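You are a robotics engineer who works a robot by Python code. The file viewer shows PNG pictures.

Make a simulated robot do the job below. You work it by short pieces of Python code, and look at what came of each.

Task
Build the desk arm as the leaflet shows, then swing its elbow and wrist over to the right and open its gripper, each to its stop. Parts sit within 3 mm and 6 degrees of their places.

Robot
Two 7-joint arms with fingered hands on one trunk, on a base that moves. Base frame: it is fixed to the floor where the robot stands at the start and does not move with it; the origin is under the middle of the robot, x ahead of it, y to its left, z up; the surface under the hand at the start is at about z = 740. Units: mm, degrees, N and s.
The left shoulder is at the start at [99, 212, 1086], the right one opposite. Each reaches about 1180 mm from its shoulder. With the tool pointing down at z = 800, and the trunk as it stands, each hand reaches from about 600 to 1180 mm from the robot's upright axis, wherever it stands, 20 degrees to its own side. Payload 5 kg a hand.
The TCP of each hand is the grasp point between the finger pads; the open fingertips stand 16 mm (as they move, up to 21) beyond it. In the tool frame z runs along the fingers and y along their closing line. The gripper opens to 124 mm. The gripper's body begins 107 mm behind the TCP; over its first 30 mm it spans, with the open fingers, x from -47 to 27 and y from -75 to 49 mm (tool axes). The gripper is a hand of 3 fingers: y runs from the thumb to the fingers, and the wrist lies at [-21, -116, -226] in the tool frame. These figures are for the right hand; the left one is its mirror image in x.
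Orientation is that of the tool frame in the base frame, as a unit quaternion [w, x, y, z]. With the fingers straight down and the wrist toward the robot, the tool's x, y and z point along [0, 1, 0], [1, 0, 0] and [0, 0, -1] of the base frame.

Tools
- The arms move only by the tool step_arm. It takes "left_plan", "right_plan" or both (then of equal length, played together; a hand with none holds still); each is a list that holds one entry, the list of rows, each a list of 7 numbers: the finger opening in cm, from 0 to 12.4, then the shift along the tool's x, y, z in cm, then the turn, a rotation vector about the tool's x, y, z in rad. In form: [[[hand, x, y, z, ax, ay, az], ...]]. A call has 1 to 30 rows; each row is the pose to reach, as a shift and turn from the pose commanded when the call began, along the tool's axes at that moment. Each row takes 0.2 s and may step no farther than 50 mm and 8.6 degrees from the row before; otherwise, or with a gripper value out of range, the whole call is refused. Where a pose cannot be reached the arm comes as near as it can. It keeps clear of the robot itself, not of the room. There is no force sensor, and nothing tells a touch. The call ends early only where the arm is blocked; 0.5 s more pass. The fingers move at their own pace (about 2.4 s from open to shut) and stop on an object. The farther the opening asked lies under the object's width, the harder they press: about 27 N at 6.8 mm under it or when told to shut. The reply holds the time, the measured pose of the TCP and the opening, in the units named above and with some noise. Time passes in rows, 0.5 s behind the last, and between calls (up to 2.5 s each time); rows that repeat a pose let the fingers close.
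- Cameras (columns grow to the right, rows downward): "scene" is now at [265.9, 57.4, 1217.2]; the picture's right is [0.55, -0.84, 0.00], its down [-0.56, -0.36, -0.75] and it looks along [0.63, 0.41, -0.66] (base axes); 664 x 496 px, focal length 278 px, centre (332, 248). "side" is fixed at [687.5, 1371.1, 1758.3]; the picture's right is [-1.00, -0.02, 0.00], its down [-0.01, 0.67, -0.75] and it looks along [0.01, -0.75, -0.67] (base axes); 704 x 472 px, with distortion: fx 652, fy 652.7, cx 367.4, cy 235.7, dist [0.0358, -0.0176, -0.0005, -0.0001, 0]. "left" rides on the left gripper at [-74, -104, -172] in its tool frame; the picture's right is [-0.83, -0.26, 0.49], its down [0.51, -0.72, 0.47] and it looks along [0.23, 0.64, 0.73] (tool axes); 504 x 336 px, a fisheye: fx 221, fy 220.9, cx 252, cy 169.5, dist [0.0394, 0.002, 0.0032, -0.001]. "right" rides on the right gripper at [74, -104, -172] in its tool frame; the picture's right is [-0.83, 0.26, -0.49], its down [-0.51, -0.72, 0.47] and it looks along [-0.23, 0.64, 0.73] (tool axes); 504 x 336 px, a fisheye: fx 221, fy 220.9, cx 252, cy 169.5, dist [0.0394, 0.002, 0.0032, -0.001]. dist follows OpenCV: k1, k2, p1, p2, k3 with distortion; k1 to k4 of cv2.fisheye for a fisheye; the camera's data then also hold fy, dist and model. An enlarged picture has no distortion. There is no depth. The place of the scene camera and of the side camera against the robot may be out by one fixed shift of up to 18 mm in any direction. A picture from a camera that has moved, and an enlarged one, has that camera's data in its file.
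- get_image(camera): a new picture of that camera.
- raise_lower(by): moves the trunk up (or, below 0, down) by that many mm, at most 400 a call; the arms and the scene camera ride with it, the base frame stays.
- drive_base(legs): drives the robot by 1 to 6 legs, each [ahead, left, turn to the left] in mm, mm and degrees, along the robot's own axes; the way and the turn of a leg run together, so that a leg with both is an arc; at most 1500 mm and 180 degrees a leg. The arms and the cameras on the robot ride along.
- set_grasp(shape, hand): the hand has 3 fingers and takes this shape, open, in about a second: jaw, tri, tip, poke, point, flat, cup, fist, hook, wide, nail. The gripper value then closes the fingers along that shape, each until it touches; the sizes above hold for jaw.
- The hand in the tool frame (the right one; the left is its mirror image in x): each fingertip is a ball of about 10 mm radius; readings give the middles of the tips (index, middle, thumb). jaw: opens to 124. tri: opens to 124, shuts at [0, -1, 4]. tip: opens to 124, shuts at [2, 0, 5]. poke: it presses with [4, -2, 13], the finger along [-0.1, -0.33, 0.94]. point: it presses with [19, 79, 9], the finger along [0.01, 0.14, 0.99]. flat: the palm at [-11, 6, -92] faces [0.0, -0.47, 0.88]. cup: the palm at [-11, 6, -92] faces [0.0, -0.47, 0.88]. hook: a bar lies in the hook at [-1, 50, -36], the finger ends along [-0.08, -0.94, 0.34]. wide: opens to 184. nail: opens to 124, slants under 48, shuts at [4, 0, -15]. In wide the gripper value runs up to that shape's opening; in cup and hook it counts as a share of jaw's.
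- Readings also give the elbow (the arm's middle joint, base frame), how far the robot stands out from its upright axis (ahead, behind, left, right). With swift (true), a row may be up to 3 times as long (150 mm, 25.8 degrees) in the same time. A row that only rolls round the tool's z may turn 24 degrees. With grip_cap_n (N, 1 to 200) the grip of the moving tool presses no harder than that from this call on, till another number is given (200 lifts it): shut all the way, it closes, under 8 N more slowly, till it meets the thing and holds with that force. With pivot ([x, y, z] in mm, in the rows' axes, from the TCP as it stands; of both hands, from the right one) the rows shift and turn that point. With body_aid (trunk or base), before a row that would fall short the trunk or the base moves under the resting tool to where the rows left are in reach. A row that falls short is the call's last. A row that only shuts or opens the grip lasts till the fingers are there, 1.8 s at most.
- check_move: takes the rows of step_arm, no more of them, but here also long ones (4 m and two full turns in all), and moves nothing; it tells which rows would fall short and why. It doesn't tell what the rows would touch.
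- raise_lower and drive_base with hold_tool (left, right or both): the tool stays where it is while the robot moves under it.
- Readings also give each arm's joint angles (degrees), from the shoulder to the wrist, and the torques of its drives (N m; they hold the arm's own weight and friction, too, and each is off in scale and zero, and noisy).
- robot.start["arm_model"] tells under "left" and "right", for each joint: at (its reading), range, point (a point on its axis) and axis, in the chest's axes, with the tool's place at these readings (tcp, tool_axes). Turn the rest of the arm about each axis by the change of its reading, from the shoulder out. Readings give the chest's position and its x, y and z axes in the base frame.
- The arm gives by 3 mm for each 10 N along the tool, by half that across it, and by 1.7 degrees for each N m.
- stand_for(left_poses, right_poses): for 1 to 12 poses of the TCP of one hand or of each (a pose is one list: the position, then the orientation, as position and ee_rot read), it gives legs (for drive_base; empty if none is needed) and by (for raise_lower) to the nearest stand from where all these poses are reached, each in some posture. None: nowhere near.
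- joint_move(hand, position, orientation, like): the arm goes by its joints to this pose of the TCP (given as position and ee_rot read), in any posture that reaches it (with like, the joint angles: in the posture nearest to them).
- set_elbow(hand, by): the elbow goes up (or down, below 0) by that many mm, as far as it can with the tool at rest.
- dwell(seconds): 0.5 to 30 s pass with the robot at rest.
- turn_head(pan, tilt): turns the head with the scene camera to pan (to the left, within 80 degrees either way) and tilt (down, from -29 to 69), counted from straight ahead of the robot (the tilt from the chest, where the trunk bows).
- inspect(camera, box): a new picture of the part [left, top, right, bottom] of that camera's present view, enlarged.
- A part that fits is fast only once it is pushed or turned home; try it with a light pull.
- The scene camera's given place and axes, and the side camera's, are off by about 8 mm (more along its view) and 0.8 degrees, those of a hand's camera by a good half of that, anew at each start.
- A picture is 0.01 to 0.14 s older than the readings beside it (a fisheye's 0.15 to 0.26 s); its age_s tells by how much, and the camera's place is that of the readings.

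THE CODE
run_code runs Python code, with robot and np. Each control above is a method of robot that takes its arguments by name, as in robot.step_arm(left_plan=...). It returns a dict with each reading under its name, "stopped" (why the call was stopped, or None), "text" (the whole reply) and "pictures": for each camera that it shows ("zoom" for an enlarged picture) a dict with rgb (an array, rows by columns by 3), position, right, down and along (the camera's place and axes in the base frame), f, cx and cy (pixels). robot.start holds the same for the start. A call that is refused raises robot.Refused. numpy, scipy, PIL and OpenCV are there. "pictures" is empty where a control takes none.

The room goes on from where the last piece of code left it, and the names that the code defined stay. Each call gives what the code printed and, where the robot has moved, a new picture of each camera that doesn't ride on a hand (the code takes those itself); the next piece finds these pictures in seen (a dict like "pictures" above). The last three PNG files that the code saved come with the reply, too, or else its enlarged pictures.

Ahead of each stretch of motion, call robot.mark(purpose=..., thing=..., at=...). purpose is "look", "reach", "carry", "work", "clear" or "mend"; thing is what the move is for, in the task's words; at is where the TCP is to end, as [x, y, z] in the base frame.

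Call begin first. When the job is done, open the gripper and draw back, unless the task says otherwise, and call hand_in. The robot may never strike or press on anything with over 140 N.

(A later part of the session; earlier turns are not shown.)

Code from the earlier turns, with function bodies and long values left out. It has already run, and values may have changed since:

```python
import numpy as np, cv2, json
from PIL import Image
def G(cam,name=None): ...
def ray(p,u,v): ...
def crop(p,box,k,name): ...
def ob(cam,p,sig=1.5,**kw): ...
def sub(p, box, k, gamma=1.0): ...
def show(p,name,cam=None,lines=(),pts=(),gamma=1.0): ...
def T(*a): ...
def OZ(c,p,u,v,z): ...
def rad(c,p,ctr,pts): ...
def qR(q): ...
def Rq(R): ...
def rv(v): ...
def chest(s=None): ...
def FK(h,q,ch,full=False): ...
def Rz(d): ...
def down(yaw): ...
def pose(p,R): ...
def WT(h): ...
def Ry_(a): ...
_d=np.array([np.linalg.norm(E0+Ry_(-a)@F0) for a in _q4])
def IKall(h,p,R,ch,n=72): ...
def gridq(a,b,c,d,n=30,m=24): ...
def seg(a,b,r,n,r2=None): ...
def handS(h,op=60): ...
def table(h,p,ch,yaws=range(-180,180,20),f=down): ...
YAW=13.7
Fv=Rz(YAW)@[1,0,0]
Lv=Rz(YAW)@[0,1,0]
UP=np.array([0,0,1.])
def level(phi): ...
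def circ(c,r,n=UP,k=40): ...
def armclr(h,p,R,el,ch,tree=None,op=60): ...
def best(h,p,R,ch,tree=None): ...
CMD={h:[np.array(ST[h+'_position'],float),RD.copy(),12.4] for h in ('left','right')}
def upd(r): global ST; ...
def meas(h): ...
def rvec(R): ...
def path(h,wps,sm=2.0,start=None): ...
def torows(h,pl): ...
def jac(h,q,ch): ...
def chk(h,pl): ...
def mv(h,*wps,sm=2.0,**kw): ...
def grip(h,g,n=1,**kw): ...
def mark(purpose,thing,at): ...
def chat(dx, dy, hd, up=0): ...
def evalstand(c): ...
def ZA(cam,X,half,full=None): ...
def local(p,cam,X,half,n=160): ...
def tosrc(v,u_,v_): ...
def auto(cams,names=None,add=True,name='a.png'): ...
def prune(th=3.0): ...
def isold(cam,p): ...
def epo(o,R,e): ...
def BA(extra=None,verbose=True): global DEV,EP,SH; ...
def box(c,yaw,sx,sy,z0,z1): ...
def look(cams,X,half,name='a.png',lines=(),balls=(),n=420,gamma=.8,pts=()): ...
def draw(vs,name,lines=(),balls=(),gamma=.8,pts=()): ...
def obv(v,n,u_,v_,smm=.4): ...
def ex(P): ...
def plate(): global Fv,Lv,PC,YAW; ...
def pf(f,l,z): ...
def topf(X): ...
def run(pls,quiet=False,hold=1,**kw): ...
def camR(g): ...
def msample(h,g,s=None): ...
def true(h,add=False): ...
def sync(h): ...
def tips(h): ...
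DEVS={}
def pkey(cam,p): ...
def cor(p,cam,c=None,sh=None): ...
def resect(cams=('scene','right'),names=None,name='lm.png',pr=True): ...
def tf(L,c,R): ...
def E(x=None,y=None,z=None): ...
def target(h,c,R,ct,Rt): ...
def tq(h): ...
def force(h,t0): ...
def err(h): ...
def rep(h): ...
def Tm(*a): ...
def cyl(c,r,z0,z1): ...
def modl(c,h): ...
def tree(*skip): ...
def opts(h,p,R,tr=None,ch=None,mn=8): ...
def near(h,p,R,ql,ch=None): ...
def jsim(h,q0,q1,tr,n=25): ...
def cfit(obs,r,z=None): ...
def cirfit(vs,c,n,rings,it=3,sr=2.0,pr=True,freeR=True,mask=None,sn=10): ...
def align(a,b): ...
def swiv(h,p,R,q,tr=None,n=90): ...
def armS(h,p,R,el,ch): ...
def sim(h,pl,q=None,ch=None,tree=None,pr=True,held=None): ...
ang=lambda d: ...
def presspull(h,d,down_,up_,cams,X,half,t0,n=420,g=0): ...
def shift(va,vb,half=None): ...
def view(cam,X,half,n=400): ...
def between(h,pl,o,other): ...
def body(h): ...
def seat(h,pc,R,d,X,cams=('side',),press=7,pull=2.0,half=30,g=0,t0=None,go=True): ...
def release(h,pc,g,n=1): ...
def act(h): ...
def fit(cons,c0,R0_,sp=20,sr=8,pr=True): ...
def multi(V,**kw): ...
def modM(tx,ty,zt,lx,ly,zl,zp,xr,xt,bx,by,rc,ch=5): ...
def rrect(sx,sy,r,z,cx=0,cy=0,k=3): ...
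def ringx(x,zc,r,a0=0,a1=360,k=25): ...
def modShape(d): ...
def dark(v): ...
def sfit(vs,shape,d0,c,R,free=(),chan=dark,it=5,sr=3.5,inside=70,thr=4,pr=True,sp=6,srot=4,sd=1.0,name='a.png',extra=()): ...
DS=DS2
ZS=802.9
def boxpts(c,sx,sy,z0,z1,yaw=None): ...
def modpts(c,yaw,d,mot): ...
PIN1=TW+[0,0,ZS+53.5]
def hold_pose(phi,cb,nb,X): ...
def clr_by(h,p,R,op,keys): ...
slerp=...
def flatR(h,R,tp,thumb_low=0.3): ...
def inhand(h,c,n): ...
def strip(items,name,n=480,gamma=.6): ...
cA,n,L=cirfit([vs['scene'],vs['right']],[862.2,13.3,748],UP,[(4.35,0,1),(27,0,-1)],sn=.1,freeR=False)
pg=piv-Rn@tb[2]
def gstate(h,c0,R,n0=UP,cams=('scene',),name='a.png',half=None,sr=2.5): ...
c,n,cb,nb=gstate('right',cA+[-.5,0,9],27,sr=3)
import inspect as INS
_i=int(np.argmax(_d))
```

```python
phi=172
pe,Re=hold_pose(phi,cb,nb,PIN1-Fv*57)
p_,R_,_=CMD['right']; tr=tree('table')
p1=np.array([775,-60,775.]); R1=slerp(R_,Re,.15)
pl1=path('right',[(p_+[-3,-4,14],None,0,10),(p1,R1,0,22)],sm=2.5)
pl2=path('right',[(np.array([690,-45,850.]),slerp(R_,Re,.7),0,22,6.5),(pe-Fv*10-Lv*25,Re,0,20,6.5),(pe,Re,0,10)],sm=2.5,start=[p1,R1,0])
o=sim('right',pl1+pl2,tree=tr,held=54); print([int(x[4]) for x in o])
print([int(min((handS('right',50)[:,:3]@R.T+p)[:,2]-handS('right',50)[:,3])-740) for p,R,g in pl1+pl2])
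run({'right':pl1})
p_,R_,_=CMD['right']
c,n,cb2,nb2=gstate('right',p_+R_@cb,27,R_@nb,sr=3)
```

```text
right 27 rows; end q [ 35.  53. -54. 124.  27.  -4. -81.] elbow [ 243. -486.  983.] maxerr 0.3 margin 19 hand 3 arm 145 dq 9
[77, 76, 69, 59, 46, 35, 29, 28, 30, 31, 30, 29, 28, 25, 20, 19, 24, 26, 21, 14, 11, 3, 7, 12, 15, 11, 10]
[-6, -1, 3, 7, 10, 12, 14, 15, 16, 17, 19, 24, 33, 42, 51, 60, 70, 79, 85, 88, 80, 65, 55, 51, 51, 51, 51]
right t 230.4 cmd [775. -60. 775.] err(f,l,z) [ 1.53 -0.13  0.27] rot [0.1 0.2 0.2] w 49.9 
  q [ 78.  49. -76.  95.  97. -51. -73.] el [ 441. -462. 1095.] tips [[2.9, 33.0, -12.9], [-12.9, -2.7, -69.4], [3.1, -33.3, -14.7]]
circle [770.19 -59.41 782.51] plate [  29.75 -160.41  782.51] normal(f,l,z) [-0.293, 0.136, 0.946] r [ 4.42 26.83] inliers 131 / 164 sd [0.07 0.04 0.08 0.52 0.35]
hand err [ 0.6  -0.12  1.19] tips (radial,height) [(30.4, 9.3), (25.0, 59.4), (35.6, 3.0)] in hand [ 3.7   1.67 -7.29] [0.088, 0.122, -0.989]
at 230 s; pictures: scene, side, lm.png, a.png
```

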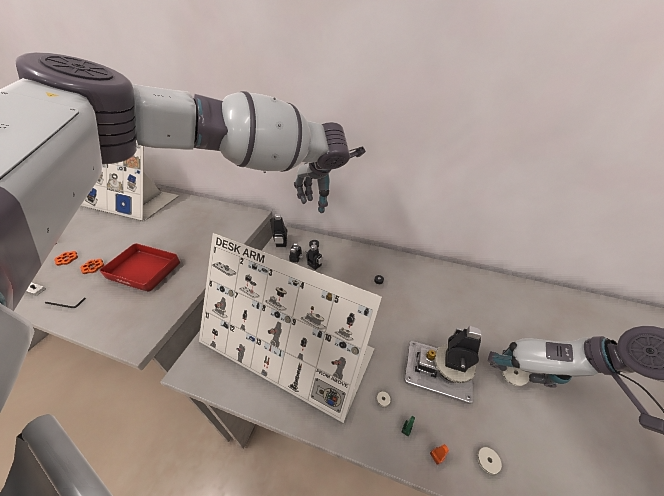

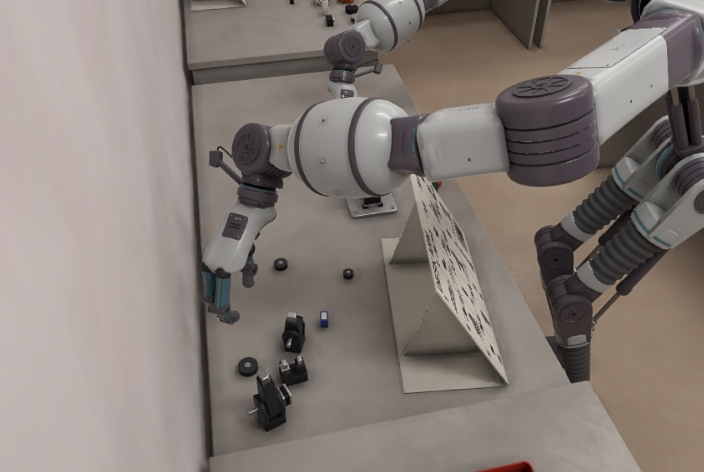

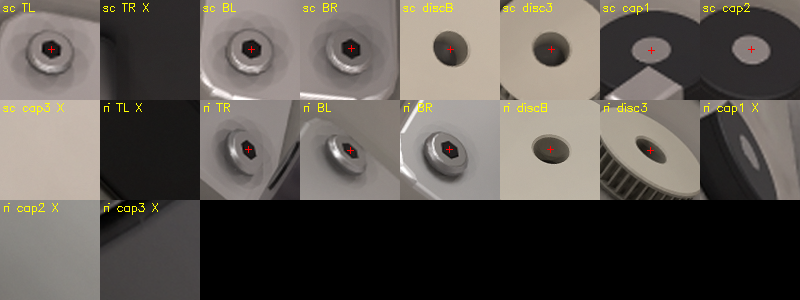

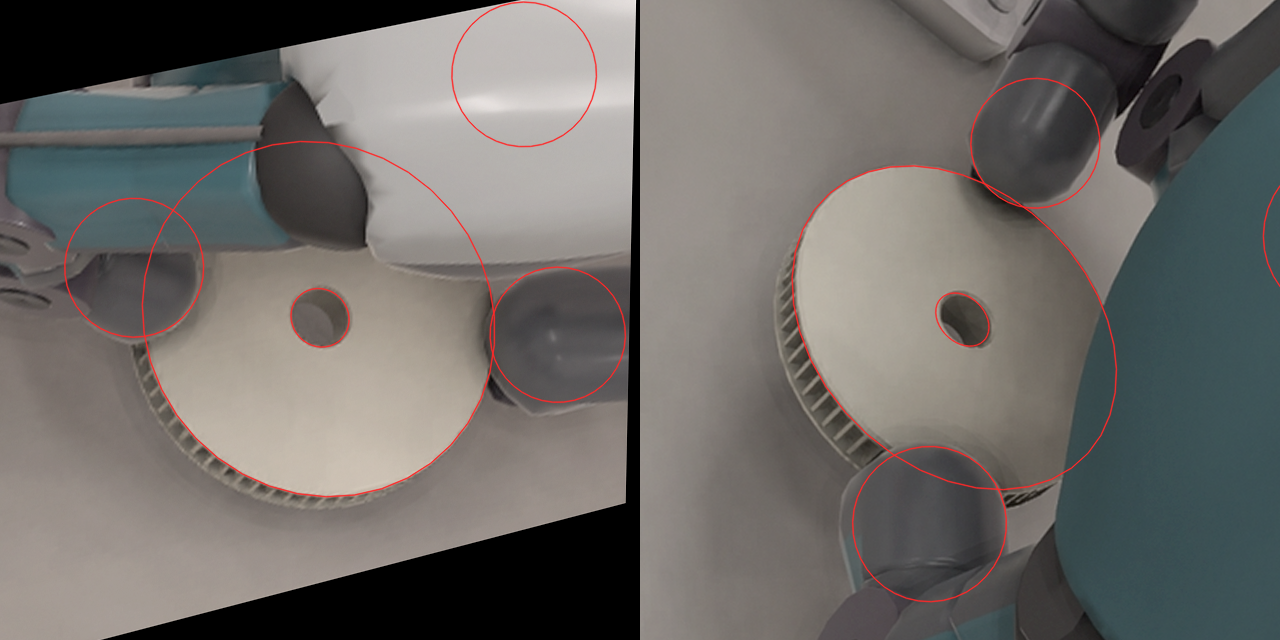

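```python
p1,R1,_=CMD['right']
for phi in (150,160,172,182):
    pe,Re=hold_pose(phi,cb,nb,PIN1-Fv*57)
    pl2=path('right',[(np.array([705,-50,860.]),slerp(R1,Re,.65),0,22,6.5),(pe-Fv*6-Lv*35+UP*14,Re,0,20,6.5),(pe,Re,0,12)],sm=2.5)
    o=sim('right',pl2,tree=tr,held=54); print([int(x[4]) for x in o]); print([int(x[0][5]) for x in o])
```

```text
right 18 rows; end q [ 48.  54. -66. 129.   7. -25. -71.] elbow [ 299. -494. 1015.] maxerr 0.3 margin 14 hand 0 arm 154 dq 10
[30, 30, 29, 24, 20, 17, 19, 25, 25, 18, 8, 7, 0, 3, 8, 12, 9, 9]
[-49, -47, -44, -41, -38, -35, -32, -29, -27, -25, -24, -23, -22, -22, -23, -24, -24, -24]
right 18 rows; end q [ 40.  54. -58. 127.  14. -15. -74.] elbow [ 266. -491.  996.] maxerr 0.2 margin 16 hand 4 arm 150 dq 10
[30, 30, 29, 26, 22, 18, 21, 26, 25, 17, 7, 8, 4, 3, 7, 13, 10, 9]
[-49, -47, -43, -39, -35, -31, -27, -23, -20, -18, -16, -14, -13, -12, -13, -14, -15, -15]
right 18 rows; end q [ 34.  52. -53. 124.  31.  -4. -85.] elbow [ 242. -485.  982.] maxerr 0.2 margin 19 hand 3 arm 145 dq 10
[31, 30, 30, 28, 24, 21, 23, 28, 26, 16, 7, 11, 3, 3, 8, 14, 10, 10]
[-49, -46, -42, -37, -32, -27, -22, -17, -12, -9, -7, -4, -2, -1, -2, -3, -3, -3]
right 18 rows; end q [  49.   57.  -72.  121.   70.   14. -113.] elbow [ 294. -505. 1028.] maxerr 0.3 margin 21 hand 2 arm 140 dq 6
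[31, 31, 31, 30, 27, 24, 26, 29, 27, 19, 8, 9, 2, 3, 9, 15, 11, 10]
[-49, -46, -41, -35, -29, -24, -18, -12, -5, 0, 5, 10, 14, 16, 15, 15, 14, 14]
at 230 s; pictures: none, as the robot has not moved
```

```python
phi=156
pe,Re=hold_pose(phi,cb,nb,PIN1-Fv*57)
pl2=path('right',[(np.array([700,-55,862.]),slerp(R1,Re,.65),0,22,6.5),(pe-Fv*16-Lv*35+UP*14,Re,0,20,6.5),(pe,Re,0,12)],sm=2.5)
o=sim('right',pl2,tree=tr,held=54); print([int(x[4]) for x in o])
run({'right':pl2})
p_,R_,_=CMD['right']
c,n,cb2,nb2=gstate('right',p_+R_@cb,27,R_@nb,sr=3,half=50)
print(topf(c)-topf(PIN1))
```

```text
right 19 rows; end q [ 43.  54. -61. 128.  10. -19. -72.] elbow [ 279. -493. 1004.] maxerr 0.2 margin 14 hand 9 arm 152 dq 10
[30, 30, 30, 27, 23, 21, 24, 30, 31, 26, 17, 17, 10, 11, 11, 12, 14, 10, 9]
right t 234.5 cmd [660.38  56.83 858.81] err(f,l,z) [-0.85 -0.85  0.22] rot [-0.  -0.1  0.3] w 49.9 
  q [ 43.  54. -61. 128.  11. -18. -73.] el [ 278. -494. 1006.] tips [[2.9, 33.0, -12.9], [-12.9, -2.7, -69.4], [3.1, -33.3, -14.7]]
circle [650.2   53.58 857.19] plate [-59.43 -21.8  857.19] normal(f,l,z) [-1.0, -0.005, 0.025] r [ 4.32 28.21] inliers 112 / 142 sd [0.05 0.06 0.06 0.23 0.34]
hand err [-2.55 -1.77  0.83] tips (radial,height) [(29.8, 9.0), (22.0, 60.3), (36.2, 3.3)] in hand [ 2.59  2.33 -7.37] [0.048, 0.113, -0.992]
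[-59.33   0.05   0.79]
at 235 s; pictures: scene, side, lm.png, a.png
```

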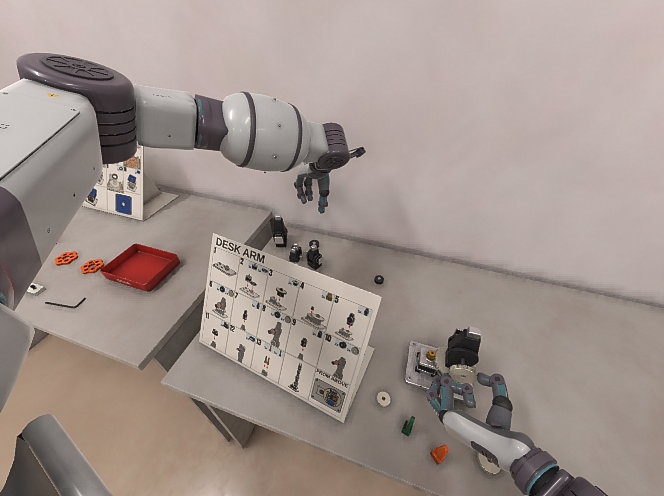

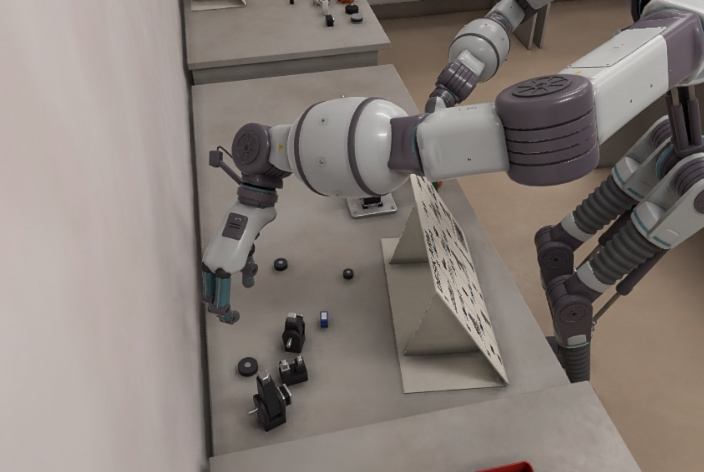

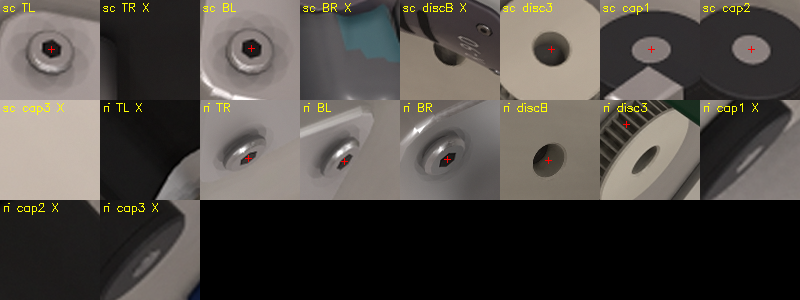

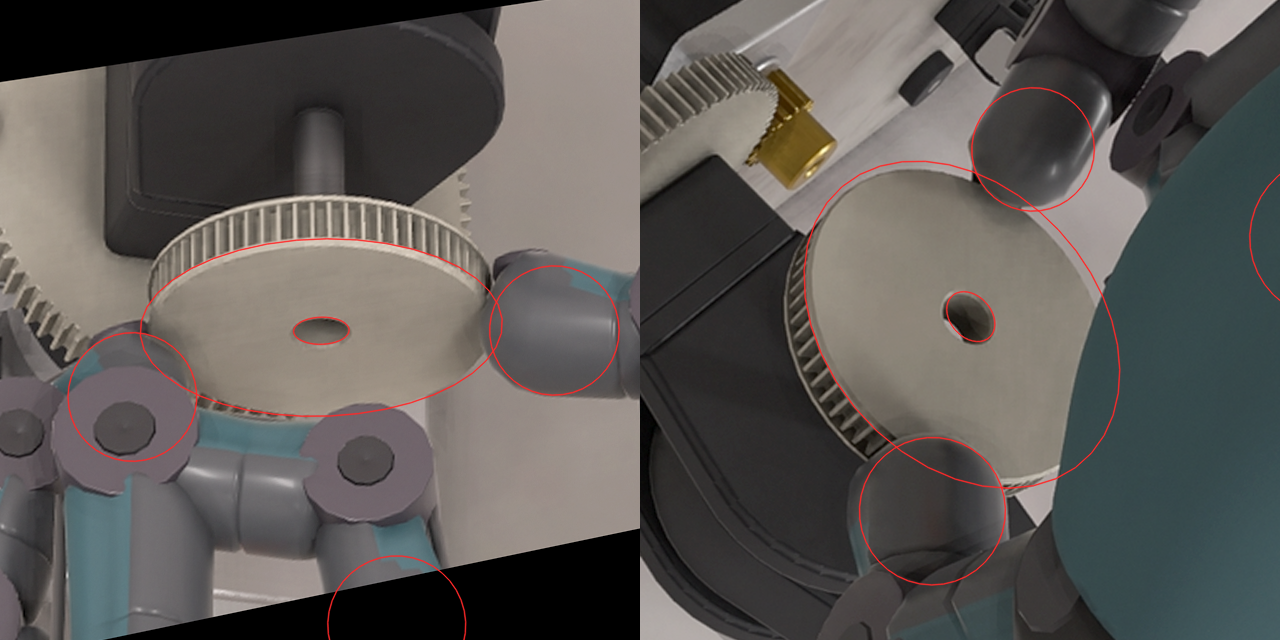

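```python
DEVS.pop(pkey('right',G('right')),None)
resect(('scene',)); resect(('right',),names=['TR','BL','BR','discB'])
pa,Ra=act('right'); print('hand',Rz(-YAW)@(pa-CMD['right'][0]),'pred',topf(pa+Ra@cb)-topf(PIN1))
X=pa+Ra@cb
vs=look(['scene','right'],X+Fv*15,45,n=800); vl=list(vs.values())
c,n,L=cirfit(vl,X,-Fv,[(4.35,0,1)],sr=2,it=4,sn=.3,freeR=False); print(topf(c)-topf(PIN1))
ax=[circ(PIN1-Fv*20,4,Fv),circ(PIN1-Fv*38.7,4,Fv),circ(PIN1-Fv*20,30,Fv)]
draw(vl,'a.png',L+ax+[circ(c,27,n),circ(c-8*n,27,n)])
```

```text
scene dev [-0.07  0.04 -0.16 -0.   -0.02  0.02] {'TL': 0.1, 'BL': 0.3, 'disc3': 0.1, 'cap1': 0.1, 'cap2': 0.2}
right dev [ 1.18 -1.56 -1.18  0.05 -0.03  0.01] {'TR': 0.5, 'BL': 0.6, 'BR': 0.2, 'discB': 0.7}
hand [-2.9  -1.11  0.83] pred [-59.89  -1.15   0.82]
circle [650.38  53.11 857.12] plate [-59.36 -22.3  857.12] normal(f,l,z) [-0.996, 0.068, -0.058] r [4.53] inliers 85 / 98 sd [0.06 0.08 0.05 0.89 1.15]
[-59.26  -0.45   0.72]
at 235 s; pictures: lm.png, a.png
```

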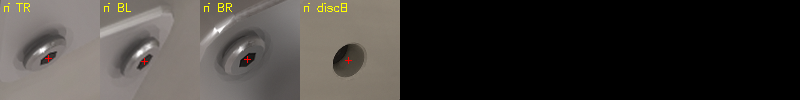

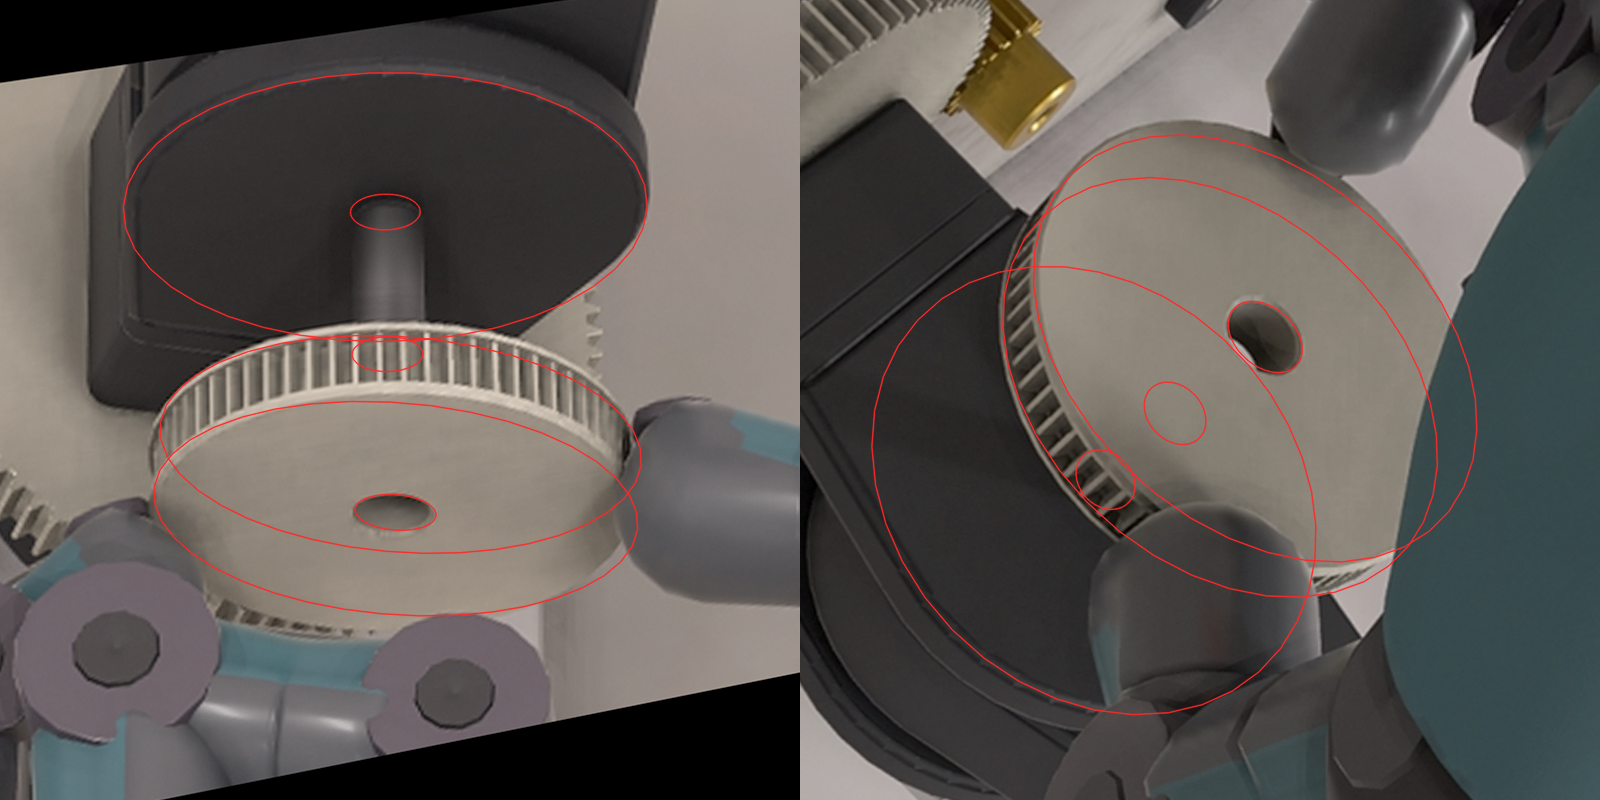

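```python
PIN1=pf(-0.1,-22.3,856.4)
p_,R_,_=CMD['right']
mv('right',(p_+Fv*10.3+UP*-0.7+Lv*-0.1,R_,0,5),sm=1.5)
def holefit(h,X,R,cams=('scene',),names=('TL','TR','BL','BR','discB'),name='a.png',extra=(),n0=None):
    n0=-Fv if n0 is None else n0
    resect(cams,pr=False); resect((h,),names=list(names))
    vs=look(tuple(cams)+(h,),X,R+14,n=800); vl=[v for v in vs.values() if v]
    c,n,L=cirfit(vl,X,n0,[(4.4,0,1)],sr=1.5,it=3,sn=.01,freeR=False)
    draw(vl,name,L+list(extra)+[circ(c,R,n),circ(c-8*n,R,n)]); return c,vl
ax=[circ(PIN1-Fv*20,4,Fv),circ(PIN1-Fv*38.7,4,Fv),circ(PIN1-Fv*20,30,Fv)]
c,vl=holefit('right',c+Fv*10.3-UP*.7,27,extra=ax); print(topf(c)-topf(PIN1))
```

```text
right t 235.6 cmd [670.4   59.22 858.11] err(f,l,z) [-2.03 -0.53 -0.62] rot [ 0.1 -0.   0.4] w 49.9 
  q [ 44.  54. -62. 127.  12. -18. -73.] el [ 287. -489. 1003.] tips [[2.9, 33.0, -12.9], [-12.9, -2.7, -69.4], [3.1, -33.3, -14.7]]
right dev [ 0.2  -0.39  0.07  0.03 -0.15 -0.01] {'TR': 0.4, 'BL': 0.5, 'BR': 0.1, 'discB': 0.7}
circle [659.89  55.72 855.98] plate [-49.5  -22.06 855.98] normal(f,l,z) [-1.0, 0.0, -0.0] r [4.4] inliers 62 / 78 sd [0.06 0.06 0.09 0.01 0.01]
[-49.4    0.24  -0.42]
at 236 s; pictures: scene, side, lm.png, a.png
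```

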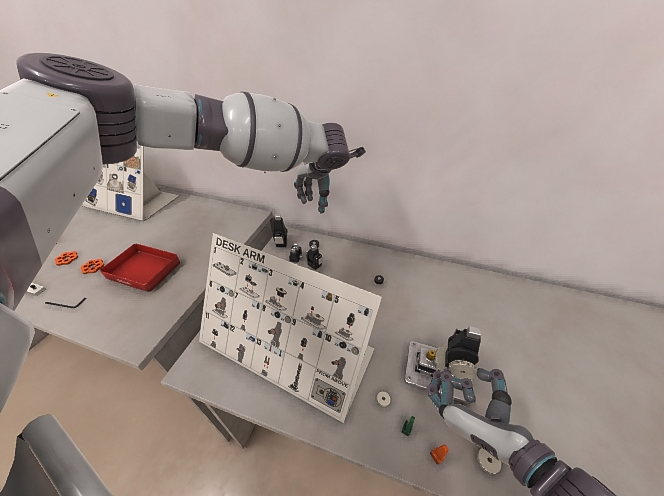

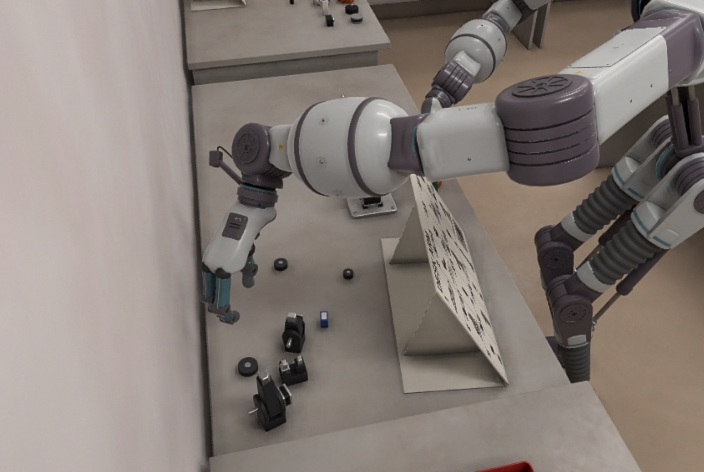

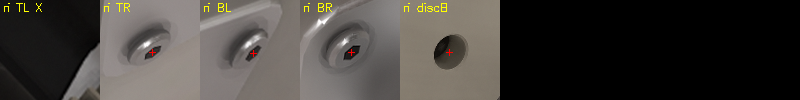

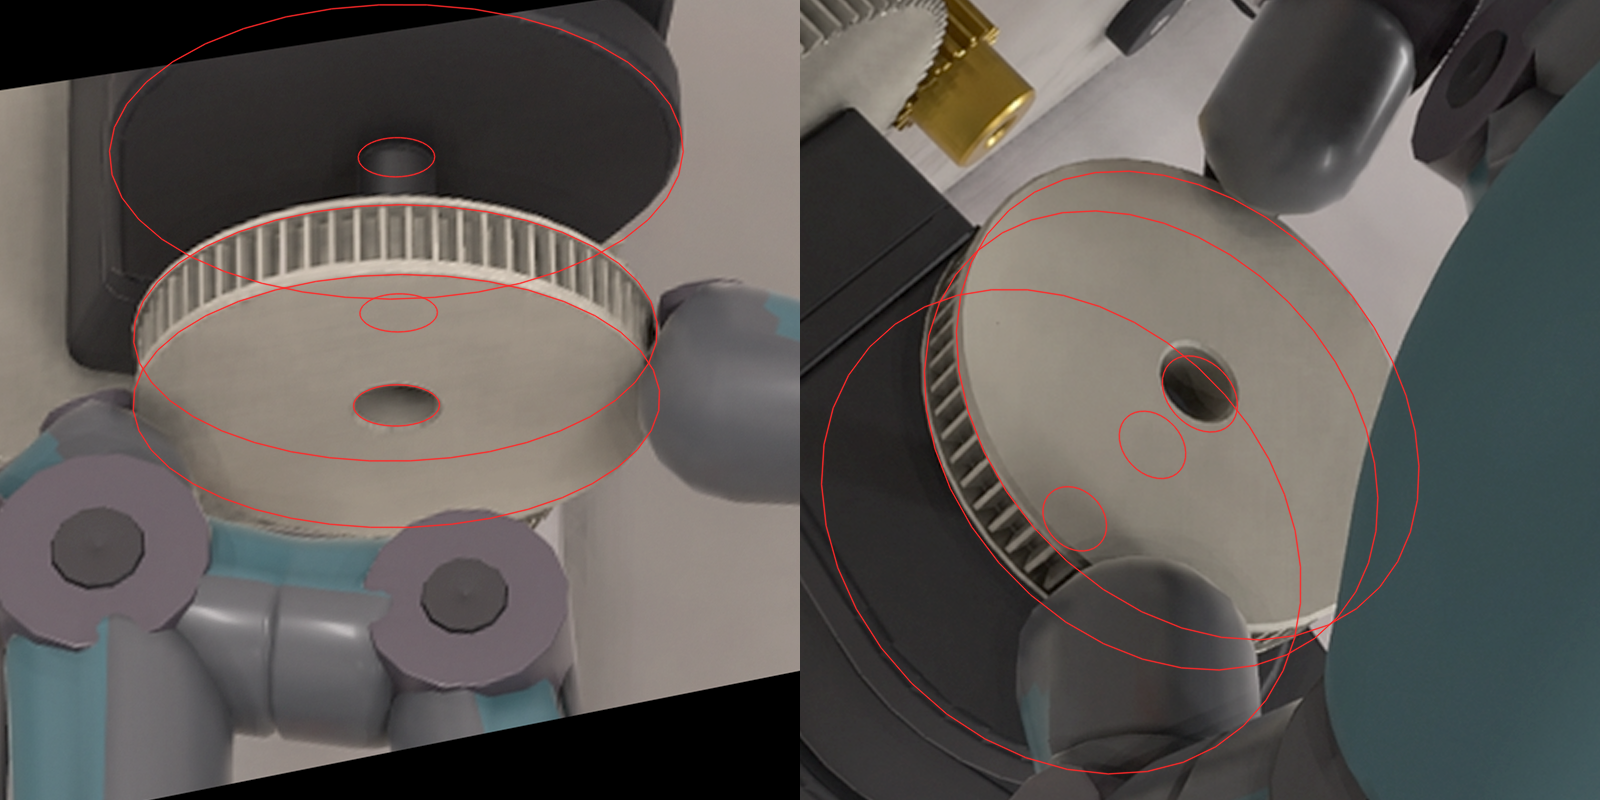

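```python
print(DS)
v=view('right',PIN1-Fv*25-UP*15,55,n=1000)
cS=pf(-0.1,-22.3,ZS)
g_=v['rgb'].astype(np.float32).mean(2); im=np.clip((g_-20)/70,0,1)**.8*255
vv=dict(v); vv['rgb']=np.repeat(im[...,None],3,2).astype(np.uint8)
draw([vv,],'b.png',[circ(PIN1-Fv*20,30,Fv,80)],gamma=1)
Image.fromarray(vv['rgb']).save('a.png')
```

```text
{'bx': np.float64(39.78391449881491), 'by': np.float64(44.933929383616295), 'bh': 20, 'lx': np.float64(21.738567420973975), 'ly': np.float64(31.707466229819563), 'lw': np.float64(52.78168371463554), 'zl': 115.6, 'zp': np.float64(53.63763367682882), 'rc': np.float64(30.019028913567208)}
at 236 s; pictures: b.png, a.png
```

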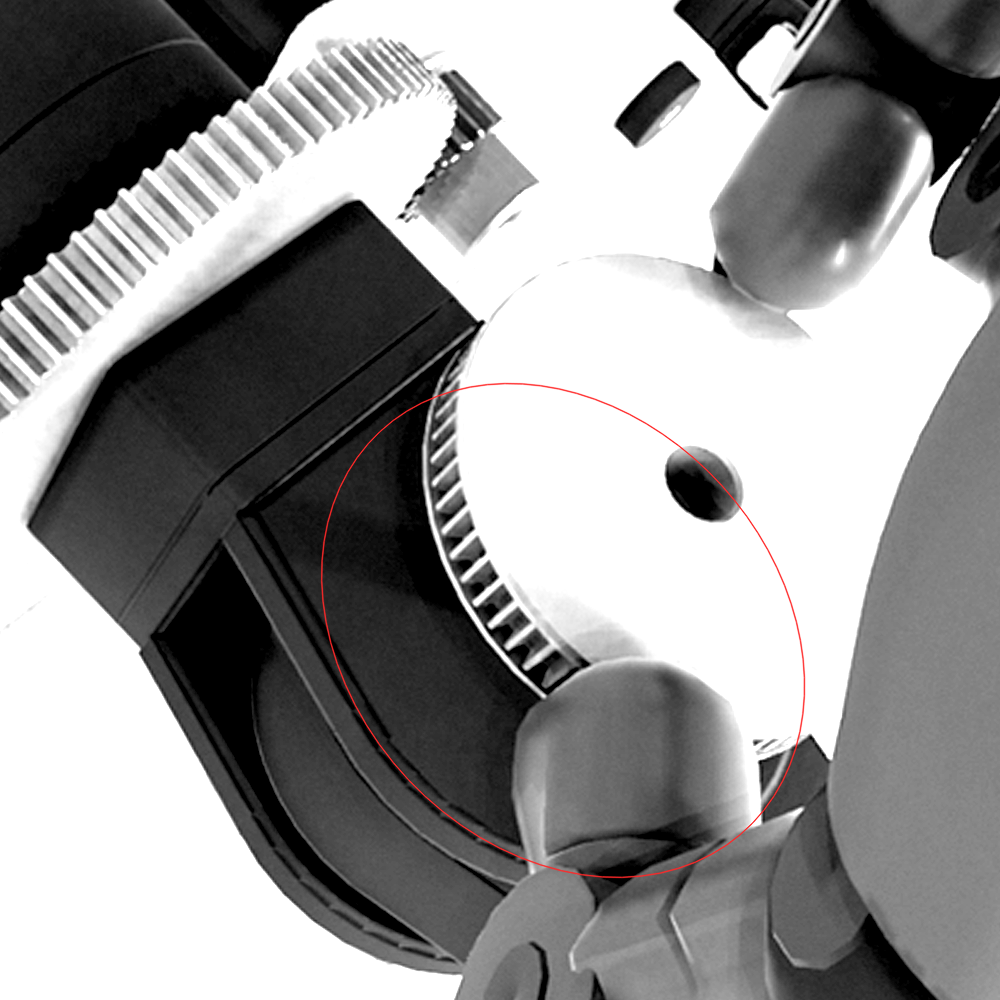

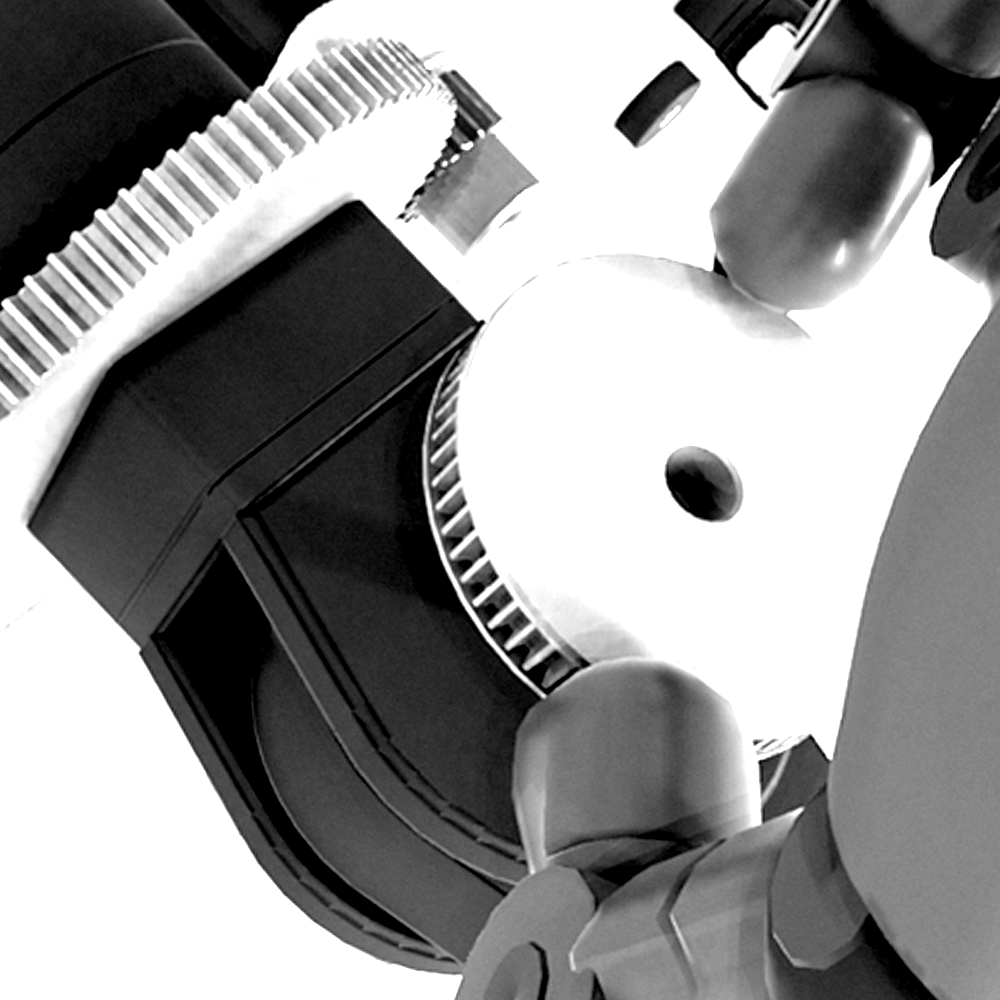

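```python
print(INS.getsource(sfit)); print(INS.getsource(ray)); 
cf,Rf,df=sfit([v],modShape,DS,cS,Rz(YAW),free=(),sp=3,srot=0.05,sr=2.5)
print(topf(cf)-topf(cS))
```

```text
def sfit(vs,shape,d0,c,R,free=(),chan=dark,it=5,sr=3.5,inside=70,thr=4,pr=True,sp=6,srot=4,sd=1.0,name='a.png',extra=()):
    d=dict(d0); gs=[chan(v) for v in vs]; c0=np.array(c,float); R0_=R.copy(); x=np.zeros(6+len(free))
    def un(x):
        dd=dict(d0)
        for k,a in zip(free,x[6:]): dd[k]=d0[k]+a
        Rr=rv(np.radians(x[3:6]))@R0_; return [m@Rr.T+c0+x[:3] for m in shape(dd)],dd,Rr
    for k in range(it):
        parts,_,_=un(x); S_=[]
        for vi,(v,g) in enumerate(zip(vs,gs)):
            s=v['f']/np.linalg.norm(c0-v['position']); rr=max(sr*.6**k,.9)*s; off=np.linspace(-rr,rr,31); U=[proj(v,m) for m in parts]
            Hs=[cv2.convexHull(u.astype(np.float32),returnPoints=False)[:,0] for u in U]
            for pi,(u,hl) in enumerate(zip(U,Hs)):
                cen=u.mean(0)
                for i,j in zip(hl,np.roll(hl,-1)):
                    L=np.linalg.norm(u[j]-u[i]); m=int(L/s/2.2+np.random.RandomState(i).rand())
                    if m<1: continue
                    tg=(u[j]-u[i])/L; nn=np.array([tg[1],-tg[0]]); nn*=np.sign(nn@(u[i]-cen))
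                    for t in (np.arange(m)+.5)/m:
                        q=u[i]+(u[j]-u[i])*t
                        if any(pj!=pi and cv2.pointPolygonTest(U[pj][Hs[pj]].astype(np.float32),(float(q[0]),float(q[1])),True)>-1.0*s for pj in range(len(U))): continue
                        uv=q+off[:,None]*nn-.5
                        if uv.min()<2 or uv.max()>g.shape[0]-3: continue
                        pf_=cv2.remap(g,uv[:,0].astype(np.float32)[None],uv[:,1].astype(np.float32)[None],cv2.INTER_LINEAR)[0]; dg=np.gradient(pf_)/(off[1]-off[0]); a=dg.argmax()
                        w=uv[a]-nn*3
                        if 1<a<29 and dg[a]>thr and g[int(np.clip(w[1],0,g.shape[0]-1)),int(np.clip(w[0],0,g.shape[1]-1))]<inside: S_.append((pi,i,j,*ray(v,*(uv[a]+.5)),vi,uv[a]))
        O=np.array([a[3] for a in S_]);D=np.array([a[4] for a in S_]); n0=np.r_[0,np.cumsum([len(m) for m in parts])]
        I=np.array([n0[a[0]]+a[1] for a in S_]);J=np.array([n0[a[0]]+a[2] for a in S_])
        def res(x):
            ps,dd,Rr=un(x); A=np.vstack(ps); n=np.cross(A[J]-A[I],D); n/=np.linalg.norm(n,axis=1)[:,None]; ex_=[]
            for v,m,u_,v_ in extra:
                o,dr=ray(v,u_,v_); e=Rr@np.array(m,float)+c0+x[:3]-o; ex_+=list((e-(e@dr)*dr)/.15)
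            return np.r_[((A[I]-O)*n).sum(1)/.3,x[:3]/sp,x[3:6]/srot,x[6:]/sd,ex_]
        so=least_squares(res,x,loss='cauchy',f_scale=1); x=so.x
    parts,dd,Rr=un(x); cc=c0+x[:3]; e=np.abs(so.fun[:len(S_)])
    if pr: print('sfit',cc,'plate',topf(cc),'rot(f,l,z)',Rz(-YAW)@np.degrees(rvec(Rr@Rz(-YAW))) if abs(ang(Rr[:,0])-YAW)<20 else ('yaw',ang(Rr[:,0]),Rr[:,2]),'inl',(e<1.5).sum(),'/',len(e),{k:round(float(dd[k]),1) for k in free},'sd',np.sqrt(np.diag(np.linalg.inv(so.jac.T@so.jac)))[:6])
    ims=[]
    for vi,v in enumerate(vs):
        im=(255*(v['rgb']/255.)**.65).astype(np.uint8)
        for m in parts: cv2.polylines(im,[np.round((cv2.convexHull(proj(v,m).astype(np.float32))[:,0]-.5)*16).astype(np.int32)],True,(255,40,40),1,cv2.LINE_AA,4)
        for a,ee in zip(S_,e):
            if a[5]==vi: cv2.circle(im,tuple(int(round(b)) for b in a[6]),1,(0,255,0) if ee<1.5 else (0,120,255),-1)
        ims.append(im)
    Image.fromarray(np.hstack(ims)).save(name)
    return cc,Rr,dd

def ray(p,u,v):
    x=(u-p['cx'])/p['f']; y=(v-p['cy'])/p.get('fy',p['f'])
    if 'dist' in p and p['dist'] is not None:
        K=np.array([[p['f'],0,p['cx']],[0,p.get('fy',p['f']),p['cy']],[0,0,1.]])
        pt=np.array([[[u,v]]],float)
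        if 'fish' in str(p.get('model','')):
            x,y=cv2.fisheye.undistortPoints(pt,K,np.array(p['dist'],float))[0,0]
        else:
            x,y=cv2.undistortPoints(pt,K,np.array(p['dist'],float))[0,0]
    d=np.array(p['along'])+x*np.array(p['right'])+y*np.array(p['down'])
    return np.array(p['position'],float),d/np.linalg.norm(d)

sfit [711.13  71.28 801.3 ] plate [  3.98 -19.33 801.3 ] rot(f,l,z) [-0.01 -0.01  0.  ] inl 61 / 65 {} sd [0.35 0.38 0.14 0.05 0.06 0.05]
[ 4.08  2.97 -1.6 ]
at 236 s; pictures: a.png
```

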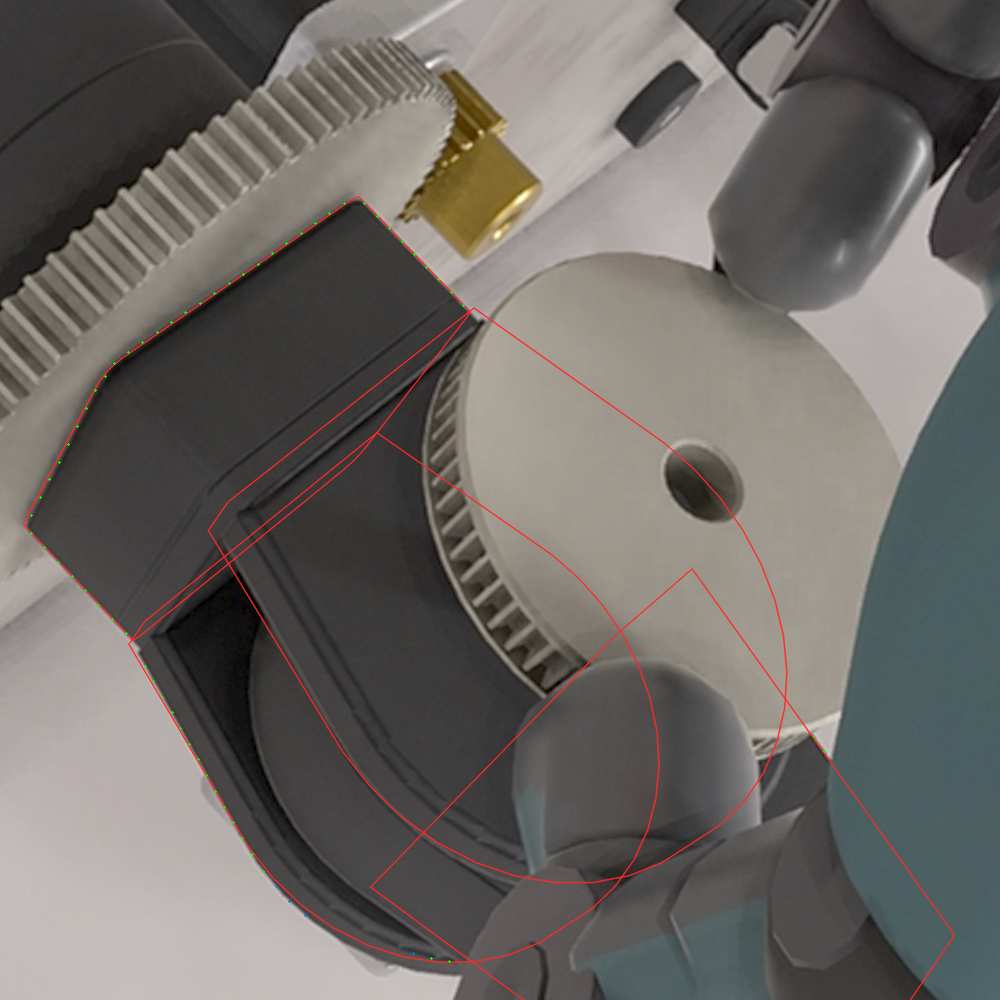

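```python
def tri2(*obs):
    A=np.zeros((3,3));b=np.zeros(3);rs=[]
    for v_,u,w_ in obs:
        o,d=ray(v_,u,w_); M=np.eye(3)-np.outer(d,d); A+=M; b+=M@o; rs.append((o,d))
    X=np.linalg.solve(A,b); return X,[Rz(-YAW)@((np.eye(3)-np.outer(d,d))@(o-X)) for o,d in rs]
X,e=tri2((vl[0],397.5,405),(v,703.5,481)); print(topf(X)-topf(PIN1),e)
print(topf(v['position'])-topf(PIN1),topf(vl[0]['position'])-topf(PIN1))
pa,Ra=act('right'); print('pred from grip',topf(pa+Ra@cb)-topf(PIN1), 'cmd',topf(CMD['right'][0]+CMD['right'][1]@cb)-topf(PIN1))
c,n,L=cirfit([vl[0],v],X,-Fv,[(4.75,0,1),(27,0,-1)],sr=1.2,it=3,sn=3,freeR=False); print(topf(c)-topf(PIN1))
draw([vl[0],local(ZA('right',X,46),'right',X,41,800)],'a.png',[circ(X,4.75,Fv),circ(X,27,Fv),circ(X+8*Fv,27,Fv)])
```

```text
[-49.53   0.45  -1.  ] [array([ 0.35, -0.39,  0.32]), array([-0.35,  0.39, -0.32])]
[-202.18 -139.32   -4.89] [-373.91  175.02  566.4 ]
pred from grip [-50.13   0.43  -1.14] cmd [-46.7    0.35  -0.7 ]
circle [659.71  55.7  855.51] plate [-49.68 -22.04 855.51] normal(f,l,z) [-0.999, -0.015, 0.043] r [ 4.75 27.  ] inliers 85 / 104 sd [0.06 0.06 0.06 0.24 0.33]
[-49.58   0.26  -0.89]
at 236 s; pictures: a.png
```

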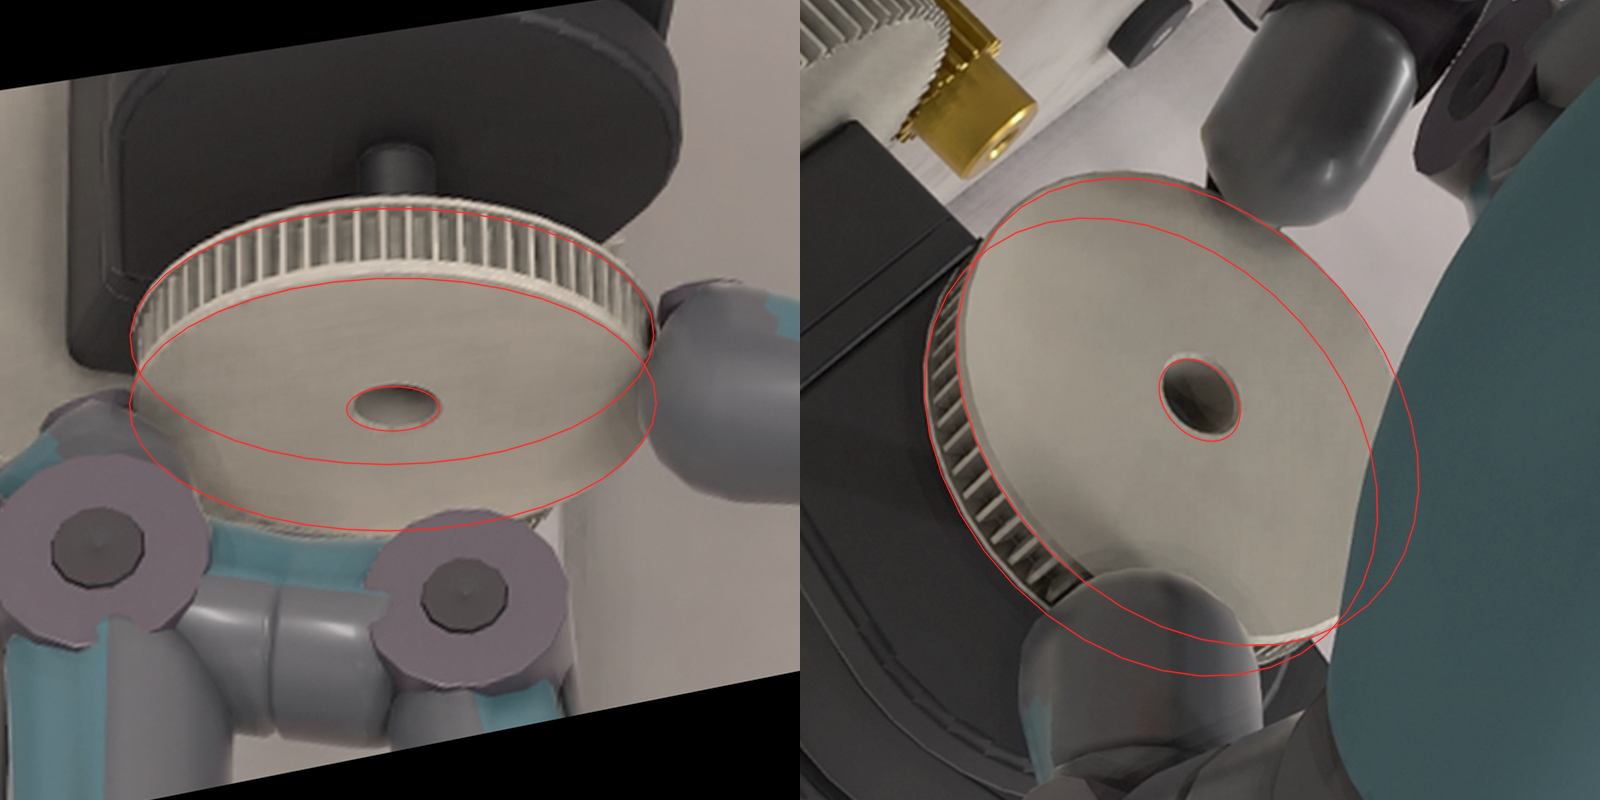

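```python
p_,R_,_=CMD['right']; Dm=align(n,-Fv); cm=c-4*n
pc=cm+Dm@(p_-cm)+UP*1.15-Lv*0.1; Rc=Dm@R_; t0=tq('right')
mark('carry','large pulley',pc+Fv*21)
mv('right',(pc+Fv*1,Rc,0,2,2),(pc+Fv*8.5,Rc,0,2.5),sm=1)
print(force('right',t0))
c2,vl=holefit('right',c+Fv*8.5+UP*1.1,27,extra=ax); print(topf(c2)-topf(PIN1))
```

```text
right t 237.3 cmd [678.59  61.04 859.57] err(f,l,z) [-0.68 -0.08  0.62] rot [-0.2  0.2  0.3] w 49.9 
  q [ 42.  52. -60. 126.   9. -18. -73.] el [ 283. -481.  993.] tips [[2.9, 33.0, -12.9], [-12.9, -2.7, -69.4], [3.1, -33.3, -14.7]]
[ 2.73  2.43 -1.2 ]
right dev [ 1.64 -0.3  -1.34 -0.01 -0.11 -0.03] {'TR': 0.6, 'BL': 0.6, 'BR': 0.3, 'discB': 1.0}
circle [668.8   58.34 856.99] plate [-40.23 -21.66 856.99] normal(f,l,z) [-1.0, 0.0, -0.0] r [4.4] inliers 109 / 117 sd [0.05 0.05 0.06 0.01 0.01]
[-40.13   0.64   0.59]
at 237 s; pictures: scene, side, lm.png, a.png
```

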